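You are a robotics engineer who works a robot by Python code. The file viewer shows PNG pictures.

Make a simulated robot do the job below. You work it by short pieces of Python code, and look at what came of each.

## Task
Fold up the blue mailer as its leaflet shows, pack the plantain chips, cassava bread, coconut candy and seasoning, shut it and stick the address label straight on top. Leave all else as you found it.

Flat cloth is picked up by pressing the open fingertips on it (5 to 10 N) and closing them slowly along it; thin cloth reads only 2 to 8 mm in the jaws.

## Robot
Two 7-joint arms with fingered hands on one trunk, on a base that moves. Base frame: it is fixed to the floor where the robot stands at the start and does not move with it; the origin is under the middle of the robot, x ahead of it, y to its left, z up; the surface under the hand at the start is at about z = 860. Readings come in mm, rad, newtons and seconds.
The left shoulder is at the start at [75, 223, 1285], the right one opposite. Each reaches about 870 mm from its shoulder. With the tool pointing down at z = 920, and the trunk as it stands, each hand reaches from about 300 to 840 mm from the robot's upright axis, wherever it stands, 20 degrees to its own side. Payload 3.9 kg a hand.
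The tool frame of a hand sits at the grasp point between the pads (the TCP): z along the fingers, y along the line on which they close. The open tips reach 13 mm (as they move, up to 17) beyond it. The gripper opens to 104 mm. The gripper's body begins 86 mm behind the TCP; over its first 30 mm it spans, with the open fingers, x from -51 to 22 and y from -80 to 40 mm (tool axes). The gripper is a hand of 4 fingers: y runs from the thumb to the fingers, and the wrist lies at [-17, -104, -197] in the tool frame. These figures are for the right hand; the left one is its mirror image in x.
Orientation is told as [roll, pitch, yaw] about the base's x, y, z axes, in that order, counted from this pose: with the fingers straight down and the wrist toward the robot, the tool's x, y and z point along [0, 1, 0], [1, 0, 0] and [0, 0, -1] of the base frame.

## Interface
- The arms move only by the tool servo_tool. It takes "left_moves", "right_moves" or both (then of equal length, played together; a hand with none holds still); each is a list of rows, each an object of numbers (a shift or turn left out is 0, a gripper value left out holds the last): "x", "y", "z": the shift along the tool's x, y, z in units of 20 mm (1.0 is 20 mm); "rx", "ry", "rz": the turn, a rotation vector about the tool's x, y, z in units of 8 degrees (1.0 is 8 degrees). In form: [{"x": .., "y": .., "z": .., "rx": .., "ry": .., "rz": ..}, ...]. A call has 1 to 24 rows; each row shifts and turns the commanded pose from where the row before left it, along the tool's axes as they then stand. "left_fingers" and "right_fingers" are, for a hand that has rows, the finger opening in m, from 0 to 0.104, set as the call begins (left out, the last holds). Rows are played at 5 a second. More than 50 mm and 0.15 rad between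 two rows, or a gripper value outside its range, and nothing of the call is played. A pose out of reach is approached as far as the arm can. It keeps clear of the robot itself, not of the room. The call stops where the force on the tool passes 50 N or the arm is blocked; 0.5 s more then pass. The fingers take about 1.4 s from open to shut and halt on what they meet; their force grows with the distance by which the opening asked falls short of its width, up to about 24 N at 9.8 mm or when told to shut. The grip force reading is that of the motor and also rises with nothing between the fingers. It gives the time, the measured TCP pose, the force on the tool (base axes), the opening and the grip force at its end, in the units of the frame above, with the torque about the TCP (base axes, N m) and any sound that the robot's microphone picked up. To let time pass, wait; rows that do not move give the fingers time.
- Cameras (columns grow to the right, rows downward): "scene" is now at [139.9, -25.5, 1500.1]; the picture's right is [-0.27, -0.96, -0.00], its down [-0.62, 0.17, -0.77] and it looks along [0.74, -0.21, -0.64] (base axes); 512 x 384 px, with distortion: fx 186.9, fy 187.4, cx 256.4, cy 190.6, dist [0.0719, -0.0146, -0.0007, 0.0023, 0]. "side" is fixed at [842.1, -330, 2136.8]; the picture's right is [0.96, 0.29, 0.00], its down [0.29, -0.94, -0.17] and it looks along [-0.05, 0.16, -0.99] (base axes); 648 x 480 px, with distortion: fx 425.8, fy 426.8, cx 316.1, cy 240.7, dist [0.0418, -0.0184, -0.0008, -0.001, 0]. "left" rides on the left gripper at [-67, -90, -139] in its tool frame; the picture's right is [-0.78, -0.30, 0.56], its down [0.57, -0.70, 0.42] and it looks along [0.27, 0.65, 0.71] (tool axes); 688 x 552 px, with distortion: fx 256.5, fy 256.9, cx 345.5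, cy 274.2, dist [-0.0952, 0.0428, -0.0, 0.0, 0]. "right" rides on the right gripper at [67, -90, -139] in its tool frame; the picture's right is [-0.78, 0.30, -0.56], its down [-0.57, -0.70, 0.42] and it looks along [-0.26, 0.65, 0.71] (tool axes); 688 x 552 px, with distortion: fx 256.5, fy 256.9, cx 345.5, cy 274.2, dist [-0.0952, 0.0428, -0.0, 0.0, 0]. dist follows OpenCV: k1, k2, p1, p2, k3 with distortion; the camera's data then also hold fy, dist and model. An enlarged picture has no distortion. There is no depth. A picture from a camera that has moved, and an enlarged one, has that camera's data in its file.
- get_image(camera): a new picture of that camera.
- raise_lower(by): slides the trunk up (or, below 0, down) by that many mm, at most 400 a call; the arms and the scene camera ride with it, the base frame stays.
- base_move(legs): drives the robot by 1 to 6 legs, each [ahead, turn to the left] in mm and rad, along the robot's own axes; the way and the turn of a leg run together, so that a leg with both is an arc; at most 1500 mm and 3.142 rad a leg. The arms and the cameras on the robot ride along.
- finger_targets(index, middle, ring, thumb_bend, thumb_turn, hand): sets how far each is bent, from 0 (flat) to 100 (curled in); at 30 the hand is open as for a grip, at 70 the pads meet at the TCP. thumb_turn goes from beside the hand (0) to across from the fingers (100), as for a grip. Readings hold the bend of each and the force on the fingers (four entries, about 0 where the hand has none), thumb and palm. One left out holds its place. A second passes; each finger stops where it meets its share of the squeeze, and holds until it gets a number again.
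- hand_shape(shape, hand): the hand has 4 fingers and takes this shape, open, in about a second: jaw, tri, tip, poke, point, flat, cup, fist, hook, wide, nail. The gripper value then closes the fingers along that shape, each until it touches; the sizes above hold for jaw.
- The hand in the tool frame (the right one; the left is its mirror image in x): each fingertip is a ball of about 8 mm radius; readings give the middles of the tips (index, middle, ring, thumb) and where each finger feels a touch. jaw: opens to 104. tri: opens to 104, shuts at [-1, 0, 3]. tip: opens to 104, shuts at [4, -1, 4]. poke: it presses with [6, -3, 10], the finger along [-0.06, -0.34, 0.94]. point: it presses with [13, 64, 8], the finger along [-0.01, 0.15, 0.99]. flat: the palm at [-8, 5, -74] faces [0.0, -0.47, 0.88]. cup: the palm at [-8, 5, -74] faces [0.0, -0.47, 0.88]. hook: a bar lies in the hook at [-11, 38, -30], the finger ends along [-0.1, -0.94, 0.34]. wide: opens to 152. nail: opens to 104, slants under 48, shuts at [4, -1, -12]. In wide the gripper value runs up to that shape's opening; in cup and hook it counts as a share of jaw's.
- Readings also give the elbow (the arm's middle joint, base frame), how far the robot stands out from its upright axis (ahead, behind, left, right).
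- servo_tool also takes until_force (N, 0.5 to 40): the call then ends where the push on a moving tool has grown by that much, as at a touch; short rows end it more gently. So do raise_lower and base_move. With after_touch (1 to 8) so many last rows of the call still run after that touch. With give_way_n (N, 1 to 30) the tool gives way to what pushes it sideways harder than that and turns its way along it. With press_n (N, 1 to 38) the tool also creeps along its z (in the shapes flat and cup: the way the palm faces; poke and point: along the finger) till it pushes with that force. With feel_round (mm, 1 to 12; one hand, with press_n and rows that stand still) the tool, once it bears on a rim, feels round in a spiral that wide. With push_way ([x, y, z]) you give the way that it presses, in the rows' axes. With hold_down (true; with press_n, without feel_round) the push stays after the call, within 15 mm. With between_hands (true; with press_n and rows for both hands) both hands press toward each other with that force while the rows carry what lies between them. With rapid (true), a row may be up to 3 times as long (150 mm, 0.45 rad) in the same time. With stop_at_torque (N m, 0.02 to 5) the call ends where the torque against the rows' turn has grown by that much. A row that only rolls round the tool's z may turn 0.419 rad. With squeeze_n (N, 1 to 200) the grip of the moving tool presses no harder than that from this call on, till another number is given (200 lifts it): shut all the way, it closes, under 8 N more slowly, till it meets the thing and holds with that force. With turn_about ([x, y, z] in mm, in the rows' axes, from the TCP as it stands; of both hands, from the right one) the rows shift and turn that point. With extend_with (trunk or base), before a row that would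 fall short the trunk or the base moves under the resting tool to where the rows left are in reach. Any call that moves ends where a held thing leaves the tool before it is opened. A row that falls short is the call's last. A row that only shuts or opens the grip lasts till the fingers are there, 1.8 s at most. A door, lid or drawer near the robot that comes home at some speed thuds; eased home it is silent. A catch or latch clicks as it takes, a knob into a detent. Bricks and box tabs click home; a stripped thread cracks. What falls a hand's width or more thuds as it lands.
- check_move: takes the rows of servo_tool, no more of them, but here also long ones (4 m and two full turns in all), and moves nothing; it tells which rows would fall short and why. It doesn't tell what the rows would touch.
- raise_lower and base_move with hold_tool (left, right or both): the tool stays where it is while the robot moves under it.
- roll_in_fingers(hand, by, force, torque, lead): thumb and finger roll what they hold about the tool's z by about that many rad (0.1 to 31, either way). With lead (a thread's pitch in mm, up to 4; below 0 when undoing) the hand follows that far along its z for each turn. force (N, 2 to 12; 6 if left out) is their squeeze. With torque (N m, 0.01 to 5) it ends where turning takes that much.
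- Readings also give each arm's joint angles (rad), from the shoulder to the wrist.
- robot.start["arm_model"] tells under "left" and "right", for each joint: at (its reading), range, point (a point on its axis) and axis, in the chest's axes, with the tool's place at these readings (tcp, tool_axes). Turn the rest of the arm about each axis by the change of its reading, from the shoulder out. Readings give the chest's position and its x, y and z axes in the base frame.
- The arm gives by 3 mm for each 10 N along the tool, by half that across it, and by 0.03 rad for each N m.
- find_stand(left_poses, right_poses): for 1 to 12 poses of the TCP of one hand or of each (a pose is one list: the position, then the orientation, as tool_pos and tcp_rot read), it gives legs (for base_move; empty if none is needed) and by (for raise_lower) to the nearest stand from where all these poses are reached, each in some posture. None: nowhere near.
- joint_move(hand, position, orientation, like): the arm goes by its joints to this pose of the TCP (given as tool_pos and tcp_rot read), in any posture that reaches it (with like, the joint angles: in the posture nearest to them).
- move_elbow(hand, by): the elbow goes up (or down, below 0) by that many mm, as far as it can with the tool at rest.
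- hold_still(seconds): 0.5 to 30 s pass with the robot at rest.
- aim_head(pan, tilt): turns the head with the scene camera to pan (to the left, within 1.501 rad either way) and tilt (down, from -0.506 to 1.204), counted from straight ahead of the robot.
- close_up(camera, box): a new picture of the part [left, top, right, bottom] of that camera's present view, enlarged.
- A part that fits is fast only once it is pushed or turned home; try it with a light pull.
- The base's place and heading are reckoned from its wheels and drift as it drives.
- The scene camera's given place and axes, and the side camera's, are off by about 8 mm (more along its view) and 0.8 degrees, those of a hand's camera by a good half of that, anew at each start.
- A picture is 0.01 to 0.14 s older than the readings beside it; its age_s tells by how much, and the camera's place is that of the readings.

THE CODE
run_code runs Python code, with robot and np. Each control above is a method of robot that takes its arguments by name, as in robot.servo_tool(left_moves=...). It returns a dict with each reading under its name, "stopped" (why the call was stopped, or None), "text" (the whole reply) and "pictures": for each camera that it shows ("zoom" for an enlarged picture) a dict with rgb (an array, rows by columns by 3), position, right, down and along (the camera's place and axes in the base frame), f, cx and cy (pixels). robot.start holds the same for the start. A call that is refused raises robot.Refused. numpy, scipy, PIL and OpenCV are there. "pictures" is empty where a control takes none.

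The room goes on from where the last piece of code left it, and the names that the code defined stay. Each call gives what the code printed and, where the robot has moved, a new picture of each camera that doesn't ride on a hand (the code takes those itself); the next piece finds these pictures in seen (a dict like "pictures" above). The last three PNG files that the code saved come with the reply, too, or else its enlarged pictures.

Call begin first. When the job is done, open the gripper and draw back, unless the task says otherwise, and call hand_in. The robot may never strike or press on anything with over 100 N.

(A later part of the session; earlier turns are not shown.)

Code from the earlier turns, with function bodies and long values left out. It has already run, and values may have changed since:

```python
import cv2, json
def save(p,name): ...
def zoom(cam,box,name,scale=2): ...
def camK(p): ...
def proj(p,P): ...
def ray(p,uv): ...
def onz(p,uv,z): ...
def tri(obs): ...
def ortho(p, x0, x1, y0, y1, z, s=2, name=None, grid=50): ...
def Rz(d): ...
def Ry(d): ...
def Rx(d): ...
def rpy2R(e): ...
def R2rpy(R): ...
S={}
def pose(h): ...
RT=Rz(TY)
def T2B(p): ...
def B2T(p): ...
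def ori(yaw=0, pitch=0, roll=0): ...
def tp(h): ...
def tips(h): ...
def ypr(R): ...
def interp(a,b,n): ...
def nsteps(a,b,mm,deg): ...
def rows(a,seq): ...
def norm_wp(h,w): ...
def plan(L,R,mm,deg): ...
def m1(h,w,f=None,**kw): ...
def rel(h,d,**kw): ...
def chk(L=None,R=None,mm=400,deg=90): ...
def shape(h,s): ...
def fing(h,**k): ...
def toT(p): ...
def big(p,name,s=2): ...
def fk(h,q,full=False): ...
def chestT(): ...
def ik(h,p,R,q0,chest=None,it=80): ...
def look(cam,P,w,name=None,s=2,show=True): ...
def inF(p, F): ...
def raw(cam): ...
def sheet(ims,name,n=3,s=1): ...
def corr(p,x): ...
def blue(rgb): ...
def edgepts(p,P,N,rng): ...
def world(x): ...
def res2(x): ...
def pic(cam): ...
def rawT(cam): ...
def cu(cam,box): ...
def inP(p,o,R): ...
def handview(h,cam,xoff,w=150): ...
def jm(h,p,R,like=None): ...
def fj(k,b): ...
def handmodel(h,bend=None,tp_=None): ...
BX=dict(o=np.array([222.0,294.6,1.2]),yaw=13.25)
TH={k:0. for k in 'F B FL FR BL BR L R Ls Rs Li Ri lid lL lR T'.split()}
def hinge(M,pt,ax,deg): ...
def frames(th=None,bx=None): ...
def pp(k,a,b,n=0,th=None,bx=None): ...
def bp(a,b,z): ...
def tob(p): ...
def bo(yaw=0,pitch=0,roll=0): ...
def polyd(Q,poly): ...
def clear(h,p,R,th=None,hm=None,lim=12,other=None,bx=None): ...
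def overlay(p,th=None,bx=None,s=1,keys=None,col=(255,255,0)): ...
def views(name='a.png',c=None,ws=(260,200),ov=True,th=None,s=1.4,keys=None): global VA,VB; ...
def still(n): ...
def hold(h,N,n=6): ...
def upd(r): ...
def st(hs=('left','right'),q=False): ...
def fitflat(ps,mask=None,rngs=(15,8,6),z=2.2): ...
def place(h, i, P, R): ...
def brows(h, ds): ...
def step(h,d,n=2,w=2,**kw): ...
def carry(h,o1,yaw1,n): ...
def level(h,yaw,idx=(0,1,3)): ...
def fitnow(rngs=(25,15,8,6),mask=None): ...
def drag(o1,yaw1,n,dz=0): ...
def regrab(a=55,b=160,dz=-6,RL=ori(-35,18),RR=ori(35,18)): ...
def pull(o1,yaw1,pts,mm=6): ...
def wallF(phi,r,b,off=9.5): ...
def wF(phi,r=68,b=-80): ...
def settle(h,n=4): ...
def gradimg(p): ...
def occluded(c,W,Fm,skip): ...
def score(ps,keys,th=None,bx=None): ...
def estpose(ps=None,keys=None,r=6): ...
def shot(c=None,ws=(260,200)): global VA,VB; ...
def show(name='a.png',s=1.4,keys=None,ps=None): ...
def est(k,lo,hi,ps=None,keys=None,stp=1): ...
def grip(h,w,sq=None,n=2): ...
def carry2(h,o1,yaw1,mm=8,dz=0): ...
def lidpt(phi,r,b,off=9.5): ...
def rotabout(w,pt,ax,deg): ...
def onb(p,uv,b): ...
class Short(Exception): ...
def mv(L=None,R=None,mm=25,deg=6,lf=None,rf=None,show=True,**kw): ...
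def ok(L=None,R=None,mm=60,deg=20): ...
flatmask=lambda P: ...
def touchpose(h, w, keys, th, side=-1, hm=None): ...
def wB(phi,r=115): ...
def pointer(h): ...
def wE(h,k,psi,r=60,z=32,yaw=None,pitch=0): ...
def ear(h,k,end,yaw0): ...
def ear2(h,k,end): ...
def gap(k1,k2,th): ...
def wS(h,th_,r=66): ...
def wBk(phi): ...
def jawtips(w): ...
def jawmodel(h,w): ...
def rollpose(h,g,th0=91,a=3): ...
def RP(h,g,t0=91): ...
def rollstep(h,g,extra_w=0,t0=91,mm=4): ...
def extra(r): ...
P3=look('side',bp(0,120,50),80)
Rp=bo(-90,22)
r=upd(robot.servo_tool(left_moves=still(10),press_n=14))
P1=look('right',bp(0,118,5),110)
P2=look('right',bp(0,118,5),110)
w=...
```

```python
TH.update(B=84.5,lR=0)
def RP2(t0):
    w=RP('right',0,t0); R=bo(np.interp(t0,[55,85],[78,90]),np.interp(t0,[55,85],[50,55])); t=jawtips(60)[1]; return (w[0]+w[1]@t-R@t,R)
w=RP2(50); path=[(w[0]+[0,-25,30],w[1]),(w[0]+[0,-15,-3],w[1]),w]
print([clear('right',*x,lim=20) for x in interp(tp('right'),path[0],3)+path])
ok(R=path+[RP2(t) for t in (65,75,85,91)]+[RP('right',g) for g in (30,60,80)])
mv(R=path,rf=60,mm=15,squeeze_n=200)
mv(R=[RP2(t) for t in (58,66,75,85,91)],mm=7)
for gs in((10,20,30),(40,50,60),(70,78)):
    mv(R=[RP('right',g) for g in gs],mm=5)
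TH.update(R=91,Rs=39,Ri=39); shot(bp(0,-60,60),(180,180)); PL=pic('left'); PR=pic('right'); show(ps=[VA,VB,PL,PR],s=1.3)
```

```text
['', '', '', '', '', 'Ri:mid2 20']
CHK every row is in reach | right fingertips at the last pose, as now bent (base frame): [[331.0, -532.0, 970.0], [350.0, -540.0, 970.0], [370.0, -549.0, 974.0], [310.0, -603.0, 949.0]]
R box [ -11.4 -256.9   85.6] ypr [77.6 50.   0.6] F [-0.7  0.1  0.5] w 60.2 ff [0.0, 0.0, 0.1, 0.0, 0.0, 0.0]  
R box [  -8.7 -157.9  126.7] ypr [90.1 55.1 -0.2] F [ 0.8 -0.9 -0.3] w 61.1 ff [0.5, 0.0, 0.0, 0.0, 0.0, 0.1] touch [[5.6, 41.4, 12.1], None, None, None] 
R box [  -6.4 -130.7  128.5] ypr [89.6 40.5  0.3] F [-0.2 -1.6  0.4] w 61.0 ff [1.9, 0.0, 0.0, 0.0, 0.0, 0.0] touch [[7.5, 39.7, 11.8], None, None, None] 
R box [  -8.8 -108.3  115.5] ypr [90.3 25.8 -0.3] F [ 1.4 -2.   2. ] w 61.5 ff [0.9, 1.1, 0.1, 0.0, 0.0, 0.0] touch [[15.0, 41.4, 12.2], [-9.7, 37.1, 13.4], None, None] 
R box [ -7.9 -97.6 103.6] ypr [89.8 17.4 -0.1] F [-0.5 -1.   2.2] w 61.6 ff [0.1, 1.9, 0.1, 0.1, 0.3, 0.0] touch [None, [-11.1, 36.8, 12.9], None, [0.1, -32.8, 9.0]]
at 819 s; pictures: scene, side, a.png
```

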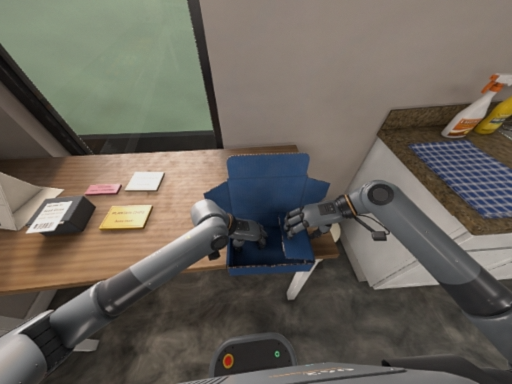

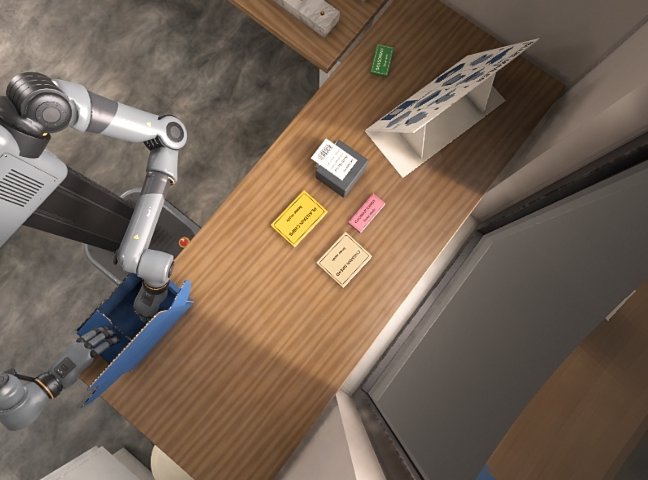

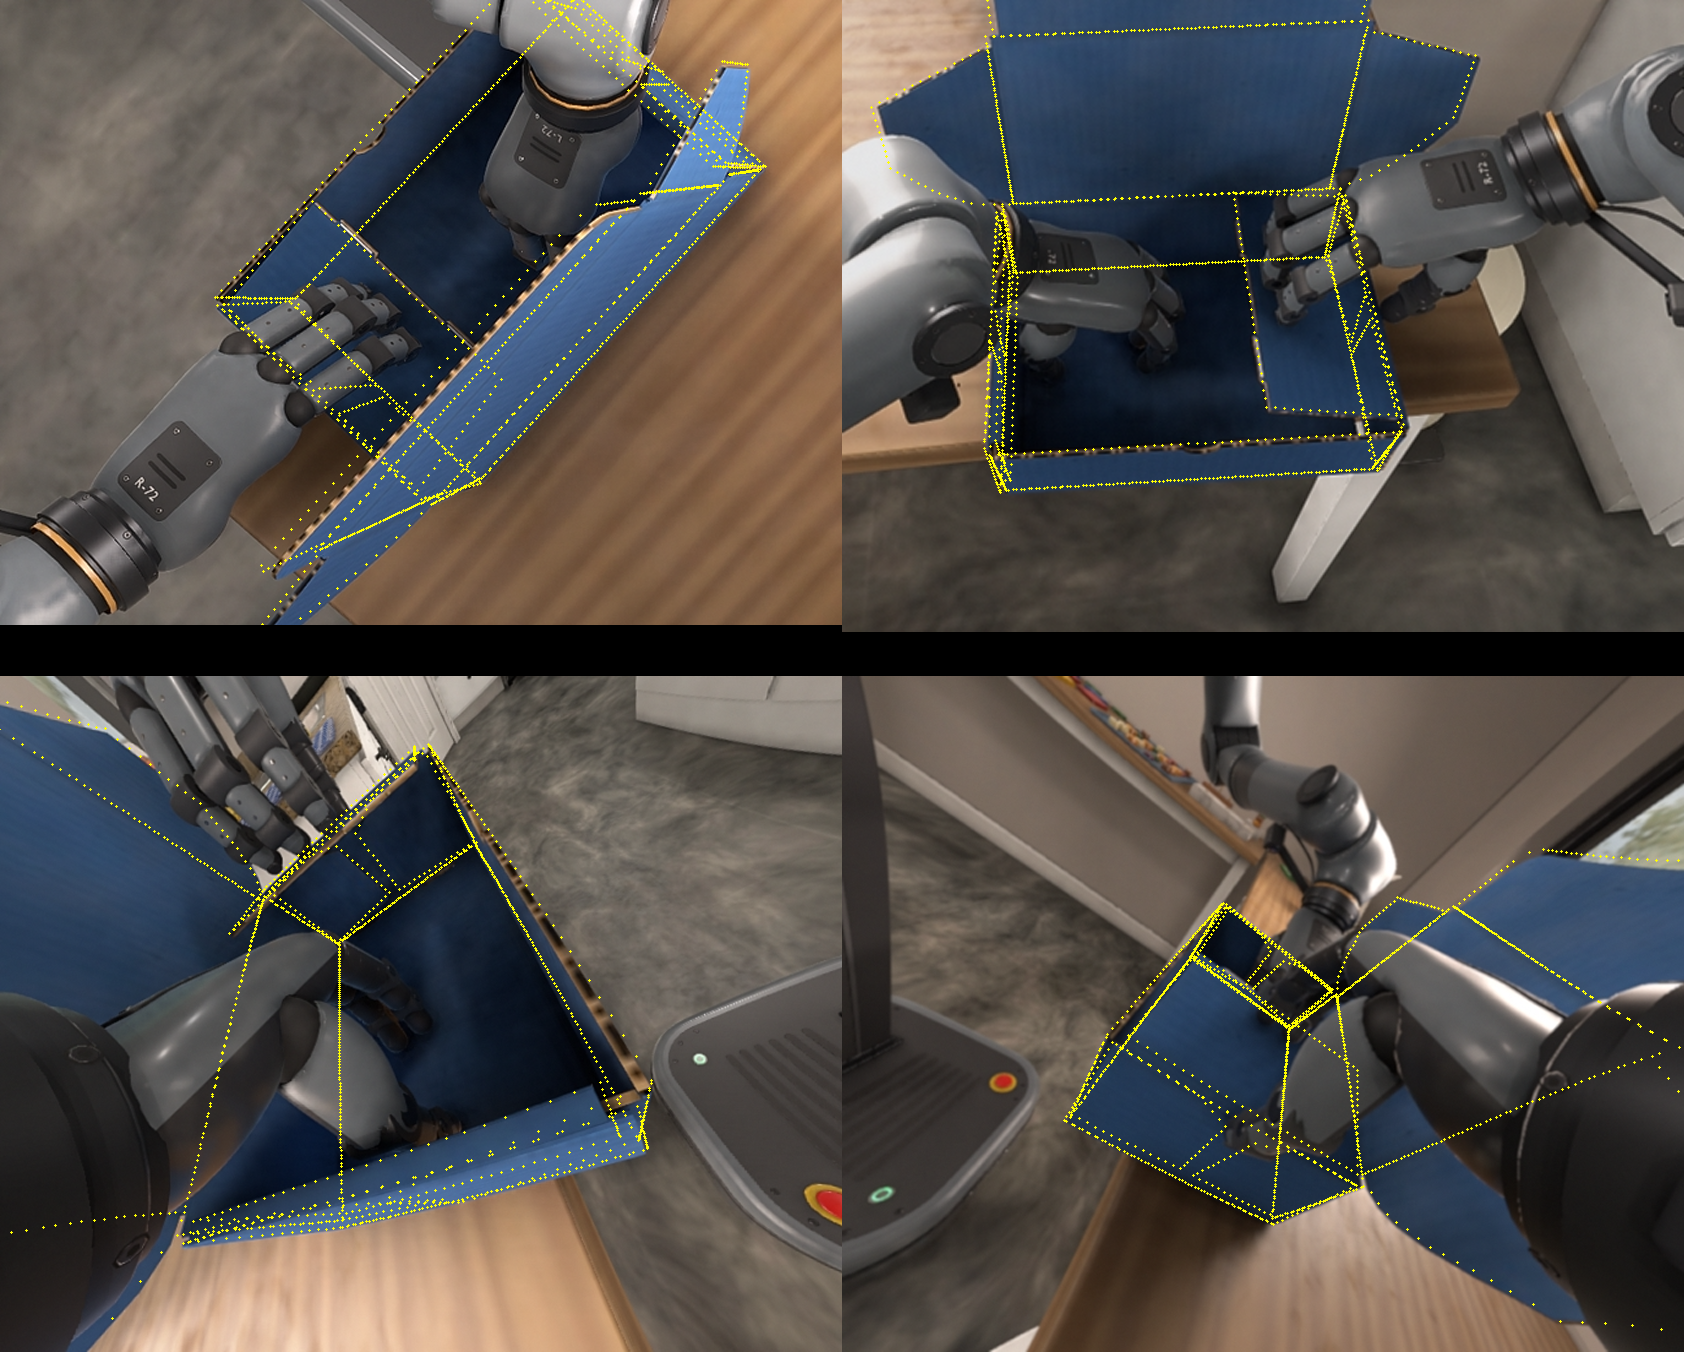

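```python
mv(R=RP('right',82),rf=68,mm=4,show=False)
for g,e,t0 in((92,3,91),(102,1,91),(112,0,91),(122,0,90.5),(132,0,90),(142,0,90),(150,0,89.5),(157,1,89),(164,0,89)): rollstep('right',g,e,t0)
for k in range(7):
    F=np.array(S['right_wrist_force'])@RT@Rz(BX['yaw'])
    r=step('right',[0,np.clip(F[1]*0.4-1,-3,1),np.clip(F[2]*0.35,0,3)],right_fingers=0); st(['right'])
    if S['right_gripper_width']<10.3: break
PL=look('left',bp(0,-115,15),200); big(PL,'a.png',1.4)
```

```text
92 65 R box [ -9.  -96.   88.6] ypr [90.3 17.   0.2] F [-0.5  1.5  2.3] w 66.6 ff [0.1, 1.7, 0.0, 0.0, 0.0, 0.0] touch [None, [-13.1, 42.4, 13.0], None, None] 
102 63 R box [ -7.3 -97.   80.8] ypr [90.1 10.1 -0.1] F [0.  1.  2.4] w 64.3 ff [0.1, 1.6, 0.0, 0.1, 0.0, 0.0] touch [None, [-10.2, 39.5, 13.3], None, None] 
112 60 R box [ -6.7 -96.1  75.4] ypr [90.   4.  -0.2] F [-0.2  1.   2.3] w 59.5 ff [0.0, 1.4, 0.1, 0.1, 0.1, 0.1] touch [None, [-10.5, 36.0, 13.2], None, None] 
122 57 R box [-10.  -97.7  66. ] ypr [90.  -1.4  0.2] F [-0.2  0.7  1.8] w 57.4 ff [0.0, 1.8, 0.0, 0.0, 0.0, 0.0] touch [None, [-12.2, 34.6, 12.7], None, None] 
132 52 R box [  -7.  -102.7   60.5] ypr [90.  -6.9 -0.2] F [0.4 2.1 1.5] w 52.3 ff [0.6, 1.4, 0.1, 0.0, 0.0, 0.0] touch [[9.5, 29.7, 10.0], [-9.9, 34.9, 13.1], None, None] 
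142 46 R box [  -7.4 -104.4   52.9] ypr [ 89.9 -10.3  -0.2] F [ 0.6 -1.3  2.8] w 44.8 ff [1.7, 0.9, 0.0, 0.0, 3.7, 0.1] touch [[10.3, 25.2, 9.4], [-10.7, 30.7, 13.3], None, [0.7, -23.4, 0.6]] 
150 39 R box [  -8.8 -108.1   48.5] ypr [ 90.  -11.8   0.2] F [ 0.5 -2.1  2.9] w 37.6 ff [1.8, 0.3, 0.1, 0.0, 5.1, 0.0] touch [[9.3, 21.4, 7.7], [-10.6, 24.1, 10.8], None, [-0.4, -17.2, 1.5]] 
157 33 R box [  -7.8 -110.8   44. ] ypr [ 89.8 -11.2   0. ] F [-0.3 -2.1  4. ] w 33.0 ff [2.1, 0.3, 0.2, 0.0, 5.5, 0.0] touch [[8.7, 18.1, 6.4], None, None, [-0.5, -16.5, 1.3]] 
164 26 R box [  -7.9 -114.7   41.4] ypr [ 90.  -10.    0.1] F [-0.5 -2.6  7.2] w 26.8 ff [5.2, 0.9, 0.7, 0.0, 9.5, 0.1] touch [[9.2, 14.5, 6.5], [-11.3, 15.1, 6.6], [-31.3, 12.5, 3.3], [-0.5, -13.0, 0.8]] 
R box [  -8.5 -115.1   41.9] ypr [90.  -9.8  0.3] F [-1.6 -3.   4.4] w 23.8 ff [10.4, 3.6, 1.8, 0.0, 19.3, 0.0] touch [[8.2, 14.5, 6.0], [-10.6, 15.0, 8.6], [-31.0, 12.3, 3.1], [-0.8, -11.4, 0.9]] 
R box [  -8.5 -116.8   43.1] ypr [90.1 -9.7  0.4] F [ 0.9 -1.3  0.4] w 22.1 ff [8.7, 3.3, 1.8, 0.0, 17.1, 0.1] touch [[8.1, 13.1, 5.9], [-11.9, 14.1, 7.0], [-31.3, 11.4, 2.5], [0.1, -10.4, 0.6]] 
R box [  -8.9 -119.8   42. ] ypr [ 90.1 -10.    0.4] F [ 0.4 -3.4 -0.6] w 15.9 ff [7.8, 3.4, 1.3, 0.0, 17.4, 0.0] touch [[7.9, 11.3, 5.4], [-11.3, 9.5, 4.1], [-31.0, 9.4, 2.2], [-0.2, -7.6, 1.3]] 
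R box [  -8.7 -122.4   43.4] ypr [89.8 -9.9  0.2] F [-0.3 -4.7 -0.8] w 11.9 ff [8.6, 4.4, 0.7, 0.0, 18.0, 0.1] touch [[7.7, 7.2, 4.0], [-11.1, 7.2, 3.3], [-31.5, 5.7, 0.1], [-1.2, -3.9, 0.5]] 
R box [  -8.2 -122.5   43.1] ypr [90.5 -9.7  0.1] F [-0.7  2.3 -0.2] w 10.4 ff [10.7, 6.9, 1.9, 0.0, 17.0, 0.0] touch [[7.6, 6.2, 3.9], [-10.9, 6.5, 2.2], [-30.5, 6.1, -0.1], [-0.2, -3.0, 0.8]] 
R box [  -8.1 -122.8   43.2] ypr [90.6 -9.7  0.2] F [ 0.3  1.8 -0.3] w 10.3 ff [9.9, 7.1, 2.4, 0.0, 16.8, 0.1] touch [[7.8, 7.5, 3.7], [-11.5, 6.3, 3.3], [-29.8, 7.0, 1.0], [-0.9, -2.7, 0.5]] 
R box [  -8.1 -122.8   43.2] ypr [90.5 -9.9  0.2] F [ 0.8  2.6 -0.3] w 9.6 ff [10.0, 7.7, 2.3, 0.0, 17.3, 0.0] touch [[8.0, 6.8, 4.2], [-11.6, 7.1, 3.5], [-30.6, 5.2, -0.4], [-0.3, -2.8, 1.1]]
at 839 s; pictures: scene, side, a.png
```

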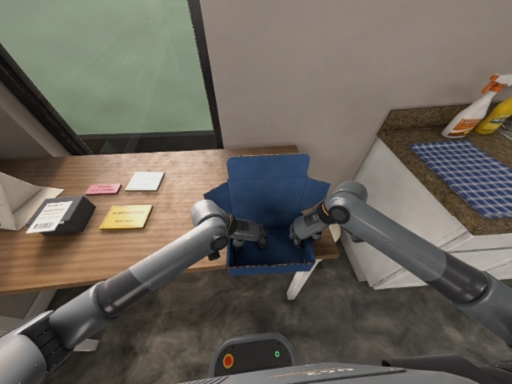

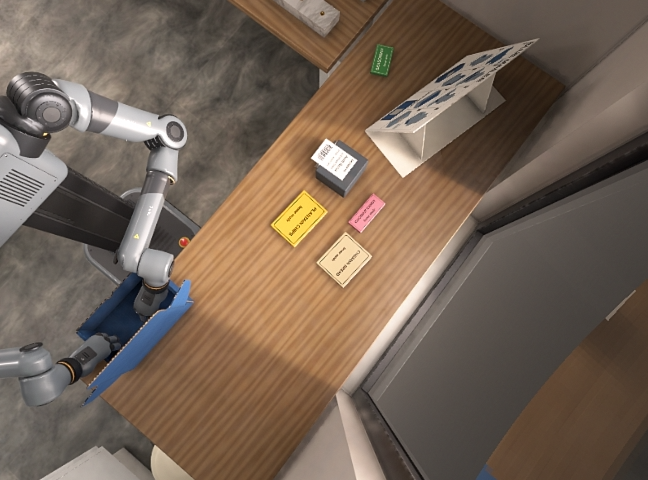

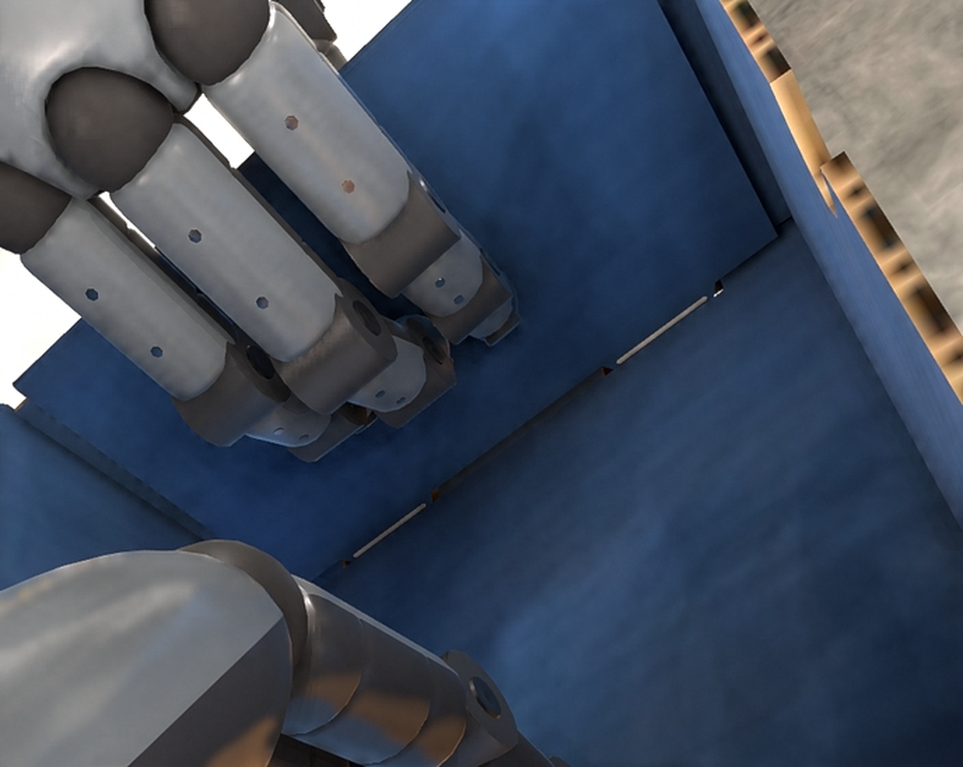

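```python
for d in([0,1,-4],[0,0,-3],[0,0,4]):
    r=step('right',d,right_fingers=0); st(['right'])
grip('right',14); grip('right',20)
if max(S['right_finger forces'])<0.5:
    grip('right',45); mv(R=[(tp('right')[0]+[0,0,80],bo(90,0)),(bp(-10,-220,140),bo(85,0))],mm=15)
    TH.update(R=90,Rs=90,Ri=90)
    shape('right','flat'); settle('right')
    Rp=bo(88,22); w=place('right',1,bp(5,-100,97),Rp)
    mv(R=[(w[0]+[0,0,40],Rp),w],mm=15)
    mv(R=(w[0]+[0,0,-20],Rp),mm=2,until_force=3)
    r=upd(robot.servo_tool(right_moves=still(10),press_n=14)); extra(r); st(['right'])
    step('right',[0,0,30],n=3)
PL=look('left',bp(0,-115,15),200); big(PL,'a.png',1.4)
```

```text
R box [  -8.  -122.3   42.6] ypr [90.6 -9.7  0. ] F [-0.9  1.1  6.7] w 9.8 ff [10.3, 7.1, 2.5, 0.0, 17.9, 0.0] touch [[8.9, 7.2, 4.0], [-11.0, 6.4, 2.7], [-29.9, 5.9, 0.1], [-0.4, -4.0, 1.2]] 
R box [  -7.8 -121.6   41.4] ypr [90.5 -9.9 -0.2] F [ 0.3  0.7 10.9] w 9.9 ff [10.6, 7.1, 2.2, 0.0, 19.3, 0.0] touch [[7.5, 6.2, 3.8], [-11.2, 5.6, 3.1], [-29.3, 4.9, 0.2], [-0.4, -4.1, 1.4]] 
R box [  -7.8 -121.7   41.9] ypr [90.5 -9.7  0.1] F [ 0.2 -0.2  3.5] w 9.8 ff [10.0, 6.9, 2.2, 0.0, 18.1, 0.0] touch [[7.7, 6.7, 4.0], [-10.8, 6.9, 2.6], [-29.8, 5.0, 0.3], [-0.1, -3.6, 1.7]] 
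  >> heard: click, click
R box [  -8.8 -122.7   39.9] ypr [90.5 -9.7  0.2] F [0.9 1.3 0.1] w 15.4 ff [0.8, 0.7, 0.2, 0.0, 0.1, 0.1] touch [[8.1, 7.1, 3.5], [-11.0, 6.4, 2.4], None, None] 
R box [  -8.9 -122.8   39.9] ypr [90.5 -9.9  0.2] F [ 0.6  0.1 -0.1] w 19.2 ff [0.1, 0.0, 0.0, 0.0, 0.1, 0.1]  
R box [  -9.  -122.8   40. ] ypr [90.5 -9.9  0.2] F [-0.4  0.8 -0.8] w 43.5 ff [0.1, 0.1, 0.1, 0.0, 0.0, 0.0]  
R box [  -8.4 -219.1  140.6] ypr [85.1 -0.1 -0.2] F [ 0.9  0.8 -0.7] w 43.5 ff [0.1, 0.1, 0.1, 0.1, 0.0, 0.1]  
R box [  -8.9 -191.2   39.6] ypr [87.7 22.3  0.3] F [-0.4  0.7 -0.8] w 96.1 ff [0.1, 0.1, 0.1, 0.1, 0.0, 0.0]  
  >> stopped in row 7 (right hand): touch
R box [  -9.3 -191.2   32.1] ypr [87.8 22.4 -0.1] F [0.4 1.1 1.5] w 0.0 ff [0.7, 0.1, 1.2, 0.1, 0.0, 0.1] touch [[16.0, 88.4, -23.9], None, [-38.9, 90.0, -22.8], None] 
R box [  -9.7 -190.8   27.1] ypr [88.4 23.5 -0.8] F [ 0.3  2.9 14. ] w 96.0 ff [4.9, 3.1, 6.4, 0.1, 0.0, 0.1] touch [[16.5, 89.1, -27.2], [-10.9, 90.5, -26.5], [-38.8, 91.1, -27.0], None]
at 861 s; pictures: scene, side, a.png
```

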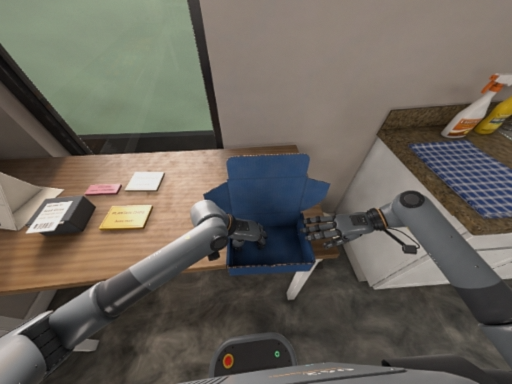

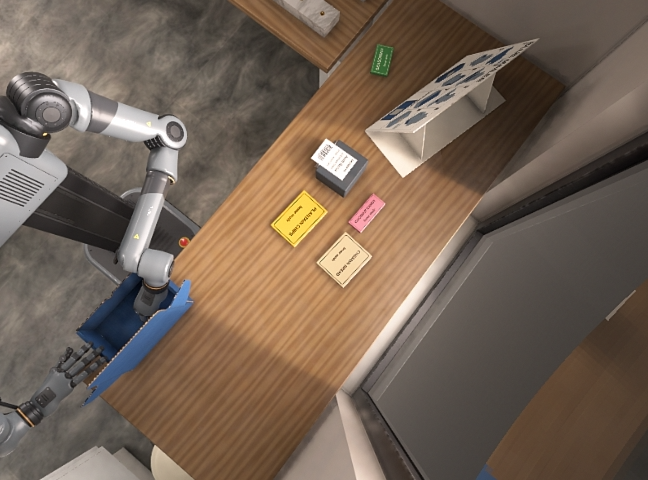

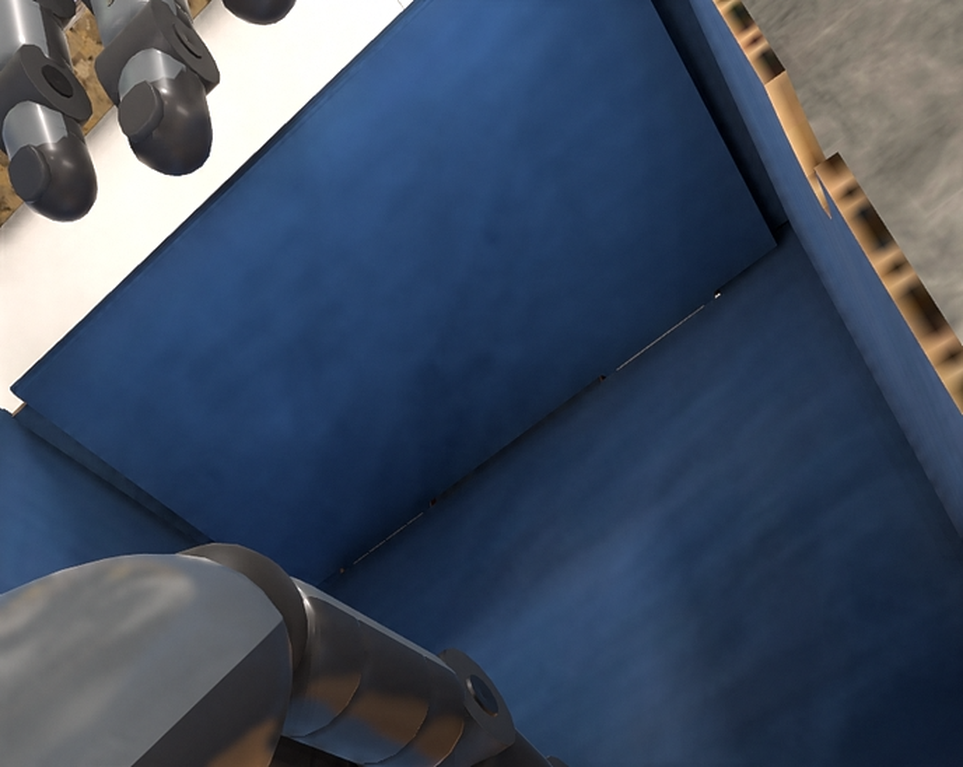

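```python
rel('left',[0,0,20],mm=10)
rel('left',[0,0,125])
shot(); estpose(); show()
big(pic('side'),'b.png',2); big(pic('scene'),'c.png',2)
```

```text
L box [ 3.6 61.8 26.4] ypr [-80.   -0.    0.2] F [ 0.1 -0.1  0.5] w 49.8 ff [0.1, 0.1, 0.0, 0.0, 0.1, 0.0]  
L box [  1.2  62.5 154.6] ypr [-80.   -0.    0.2] F [0.8 1.2 0.1] w 49.8 ff [0.0, 0.1, 0.0, 0.0, 0.0, 0.0]  
pose [45.88, 243.59, -2.86] 0.362
at 864 s; pictures: scene, side, a.png, b.png, c.png
```

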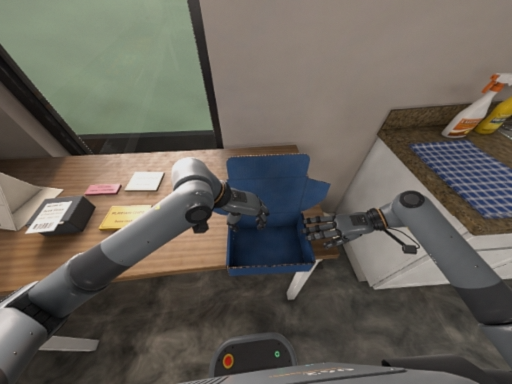

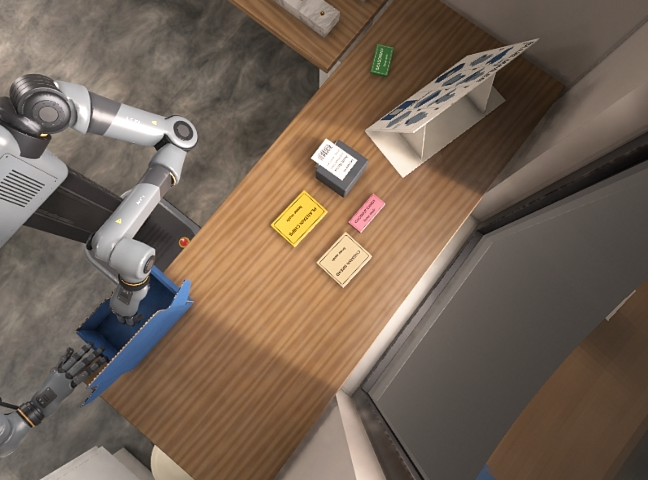

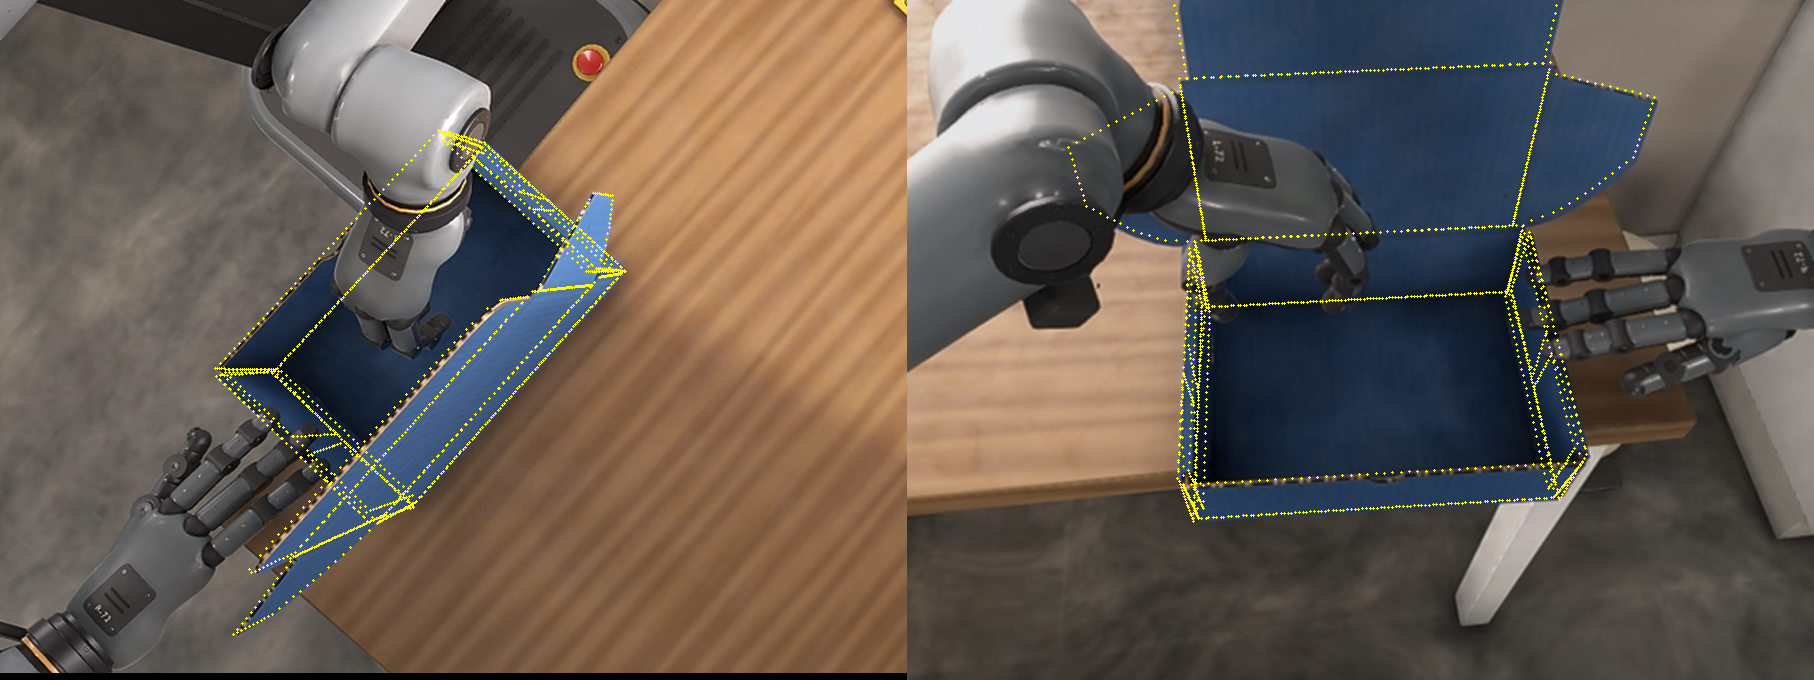

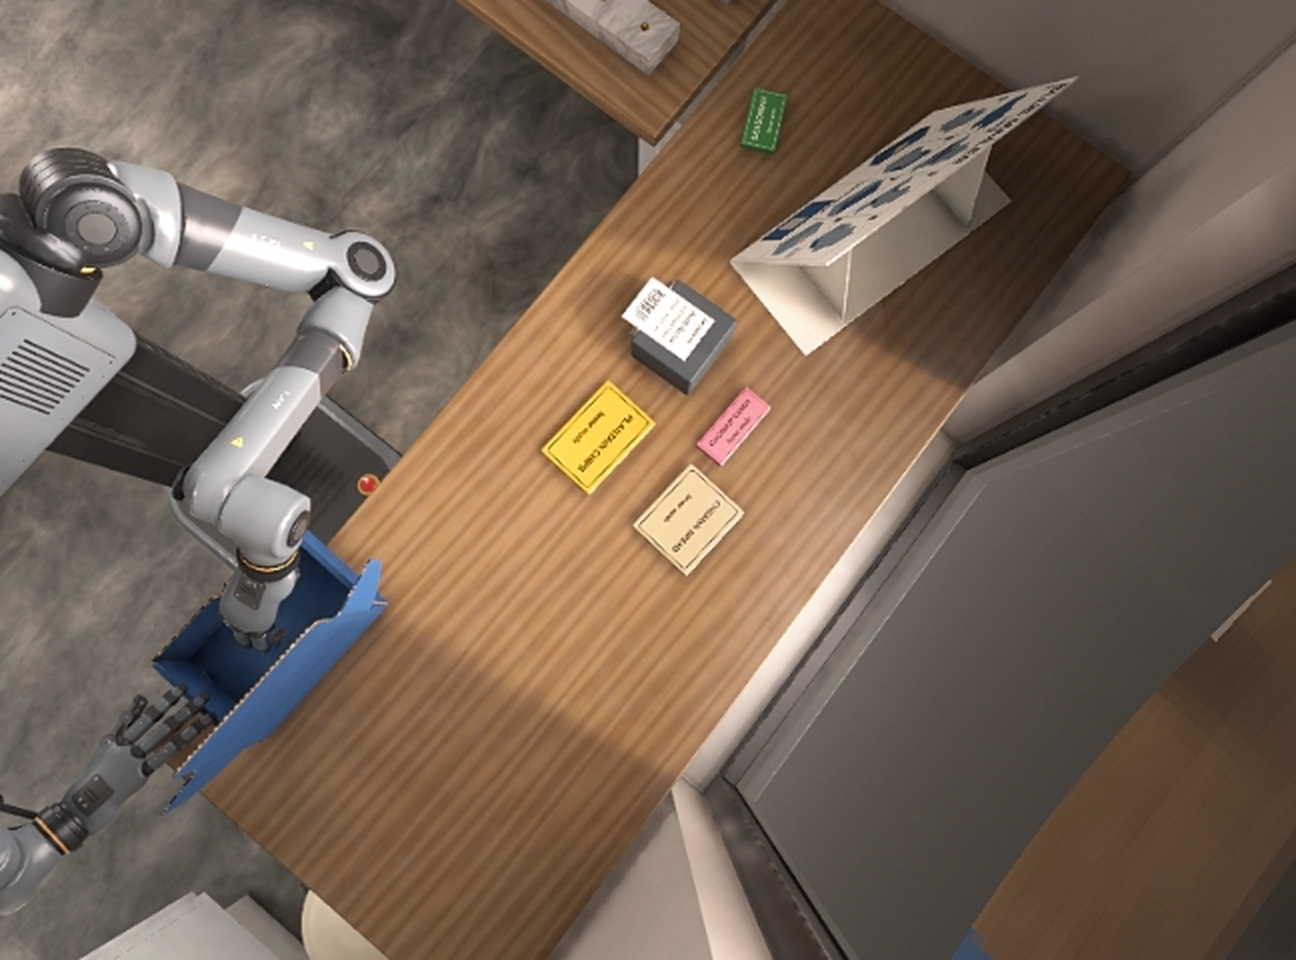

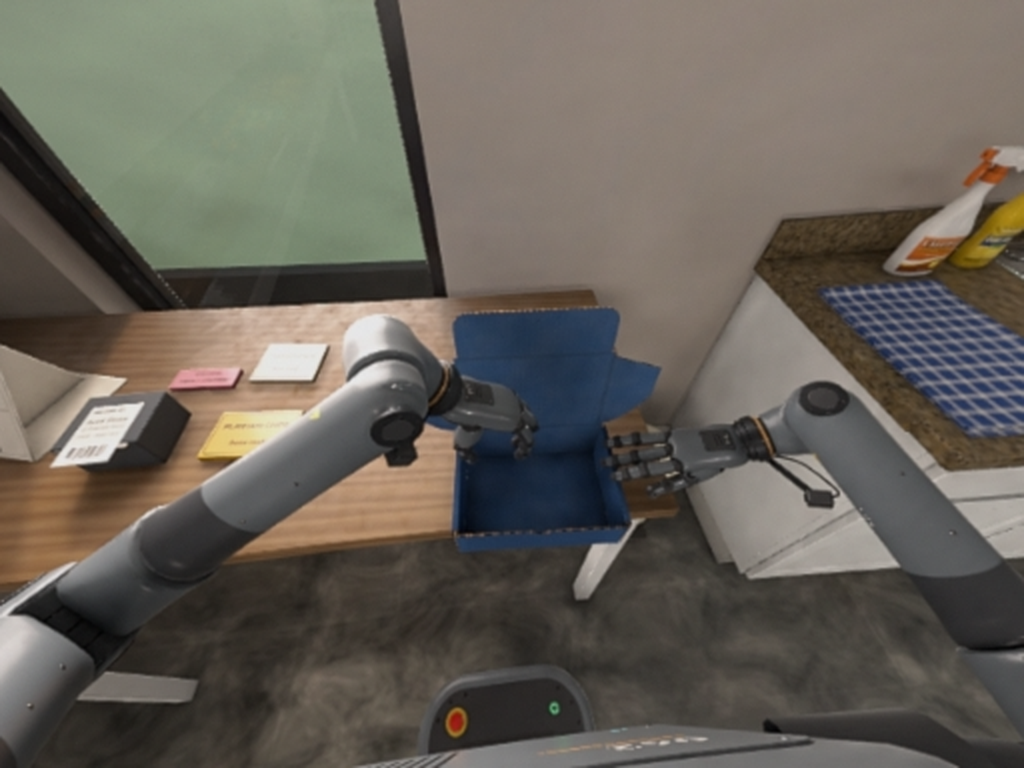

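```python
p,R=tp('right')
mv(R=[(p+[-10,-50,30],R),(p+[-60,-90,130],bo(70,22))])
shape('right','jaw'); settle('right')
hm=jawmodel('left',40)
for z in (150,100,60):
    print(z,clear('left',bp(-15,123,z),bo(-90),hm=hm))
ok(L=[(bp(-15,123,150),bo(-90)),(bp(-15,123,62),bo(-90)),(np.array([110,483,62.]),ori(-90))])
st(q=True)
```

```text
R box [ -66.4 -284.7  180.6] ypr [70.4 21.7 -0.3] F [-0.6  0.2 -1.2] w 0.0 ff [0.0, 0.0, 0.0, 0.1, 0.0, 0.1]  
150 
100 
60 
CHK every row is in reach | left fingertips at the last pose, as now bent (base frame): [[493.0, -309.0, 915.0], [513.0, -316.0, 915.0], [532.0, -323.0, 919.0], [526.0, -249.0, 917.0]]
L box [  2.6  62.  154.6] ypr [-80.1   0.1   0.1] F [-0.2 -0.4  0. ] w 49.8 ff [0.1, 0.0, 0.1, 0.0, 0.0, 0.1]  q [0.52, 0.63, -0.74, 2.26, 1.03, -1.37, -0.17] elb [-125.  691.  227.]
R box [ -66.3 -285.1  178.4] ypr [70.4 21.7 -0.5] F [ 0.9 -0.3 -0.3] w 103.8 ff [0.0, 0.0, 0.0, 0.0, 0.0, 0.0]  q [-0.6, 0.83, 0.7, 2.18, 2.06, -1.48, -1.14] elb [-421. -110.  280.]
at 868 s; pictures: scene, side
```

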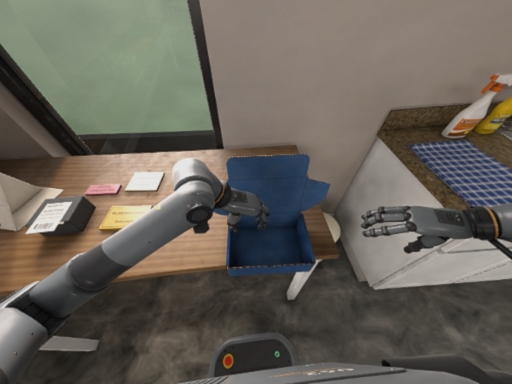

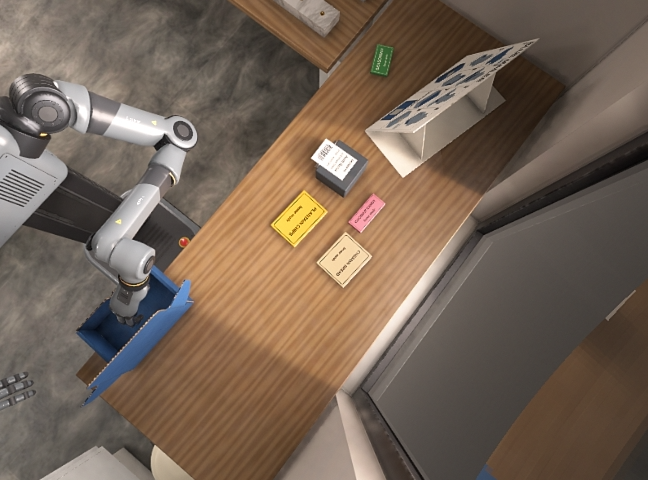

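```python
mv(L=[(bp(-15,123,150),bo(-90)),(bp(-15,123,62),bo(-90))],lf=40)
grip('left',0,sq=14)
carry2('left',[125,365],0,mm=10,dz=0.5)
shot(); estpose(r=8); show()
```

```text
L box [-14.9 126.5  58.1] ypr [-89.6   0.1  -0.1] F [0.7 0.5 0.8] w 39.6 ff [0.0, 0.1, 0.0, 0.0, 0.0, 0.0]  
L box [-15.  126.5  58.1] ypr [-89.7   0.1  -0.2] F [-0.9 -0.2 -0.6] w 5.1 ff [6.8, 3.3, 2.9, 0.1, 13.0, 0.1] touch [[-8.1, 3.6, 4.4], [10.5, 4.1, 4.2], [29.5, 3.8, 0.1], [-0.3, -5.9, 3.8]] 
L box [ 50.8 247.9  60.9] ypr [-87.2   0.1   0.1] F [-0.8  0.8 -0.1] w 5.1 ff [7.8, 3.5, 1.8, 0.0, 13.4, 0.0] touch [[-8.5, 4.2, 3.8], [10.7, 3.7, 4.2], [30.7, 3.1, -0.6], [0.9, -5.5, 2.8]] 
pose [129.4, 366.6, 1.32] 0.41
at 876 s; pictures: scene, side, a.png
```

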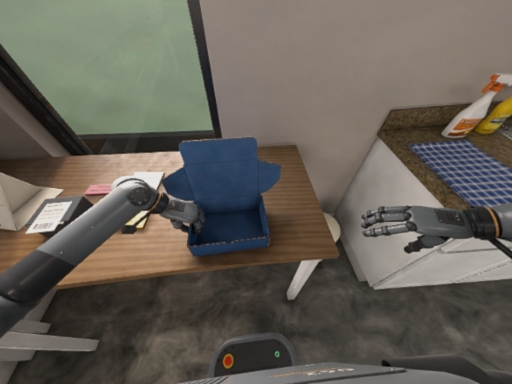

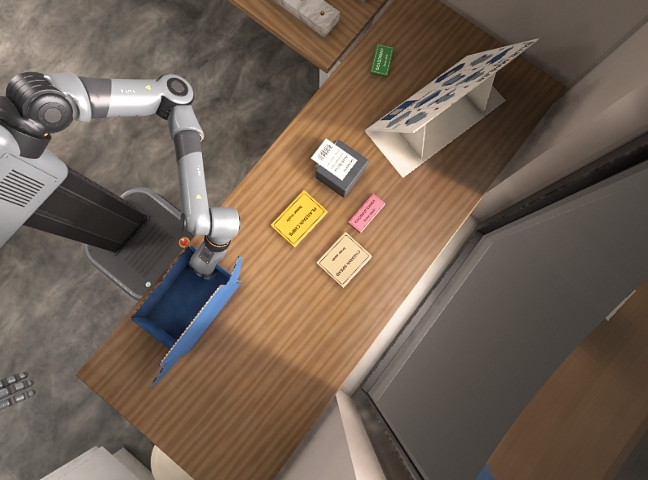

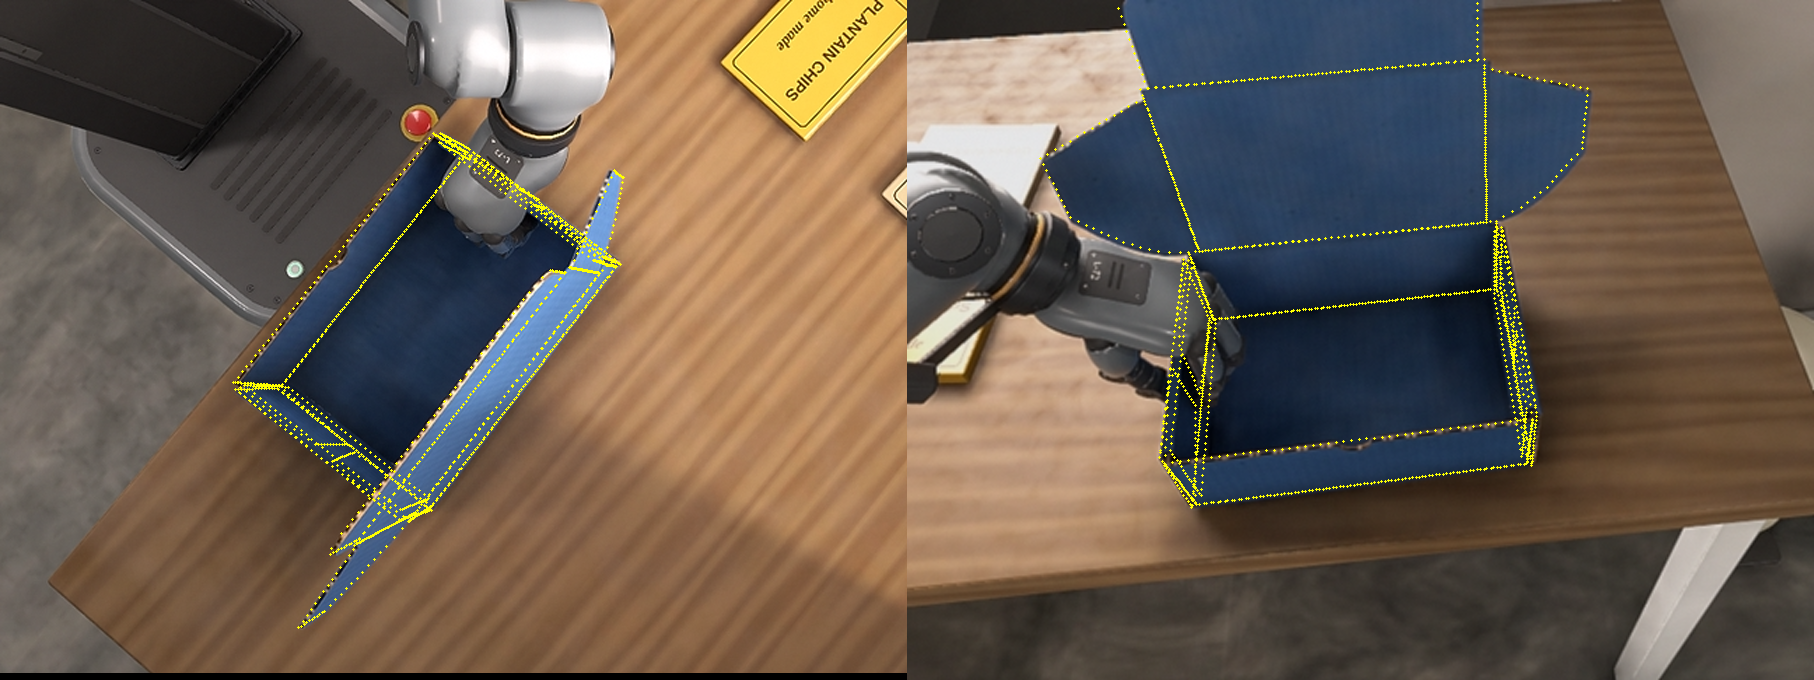

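```python
grip('left',40)
rel('left',[-10,0,100])
mv(L=(np.array([60,560,200.]),ori(-45)))
shot(); estpose(r=4)
upd(robot.aim_head(pan=0.65,tilt=0.75))
IT={'chips':(225,755),'bread':(410,745),'candy':(380,900),'season':(115,1335),'disp':(225,950)}
PS={k:look('side',[*v,10],110) for k,v in IT.items()}
ims=[ortho(PS[k],v[0]-110,v[0]+110,v[1]-110,v[1]+110,12,s=2.5) for k,v in IT.items()]
sheet(ims,'a.png',3)
big(pic('scene'),'b.png',2.5)
```

```text
L box [-17.4 122.2  60.8] ypr [-91.4   0.1   0.1] F [-0.2  0.2  0.2] w 38.4 ff [0.0, 0.0, 0.0, 0.0, 0.0, 0.1]  
L box [-27.  121.8 159.4] ypr [-91.4  -0.    0.2] F [ 0.1 -0.7  0.6] w 38.4 ff [0.1, 0.0, 0.0, 0.0, 0.0, 0.0]  
L box [-64.8 194.6 200.4] ypr [-46.4  -0.1   0.1] F [ 0.6  0.5 -0.1] w 38.4 ff [0.1, 0.0, 0.0, 0.1, 0.0, 0.1]  
pose [129.4, 366.6, 1.35] 0.458
at 883 s; pictures: scene, side, a.png, b.png
```

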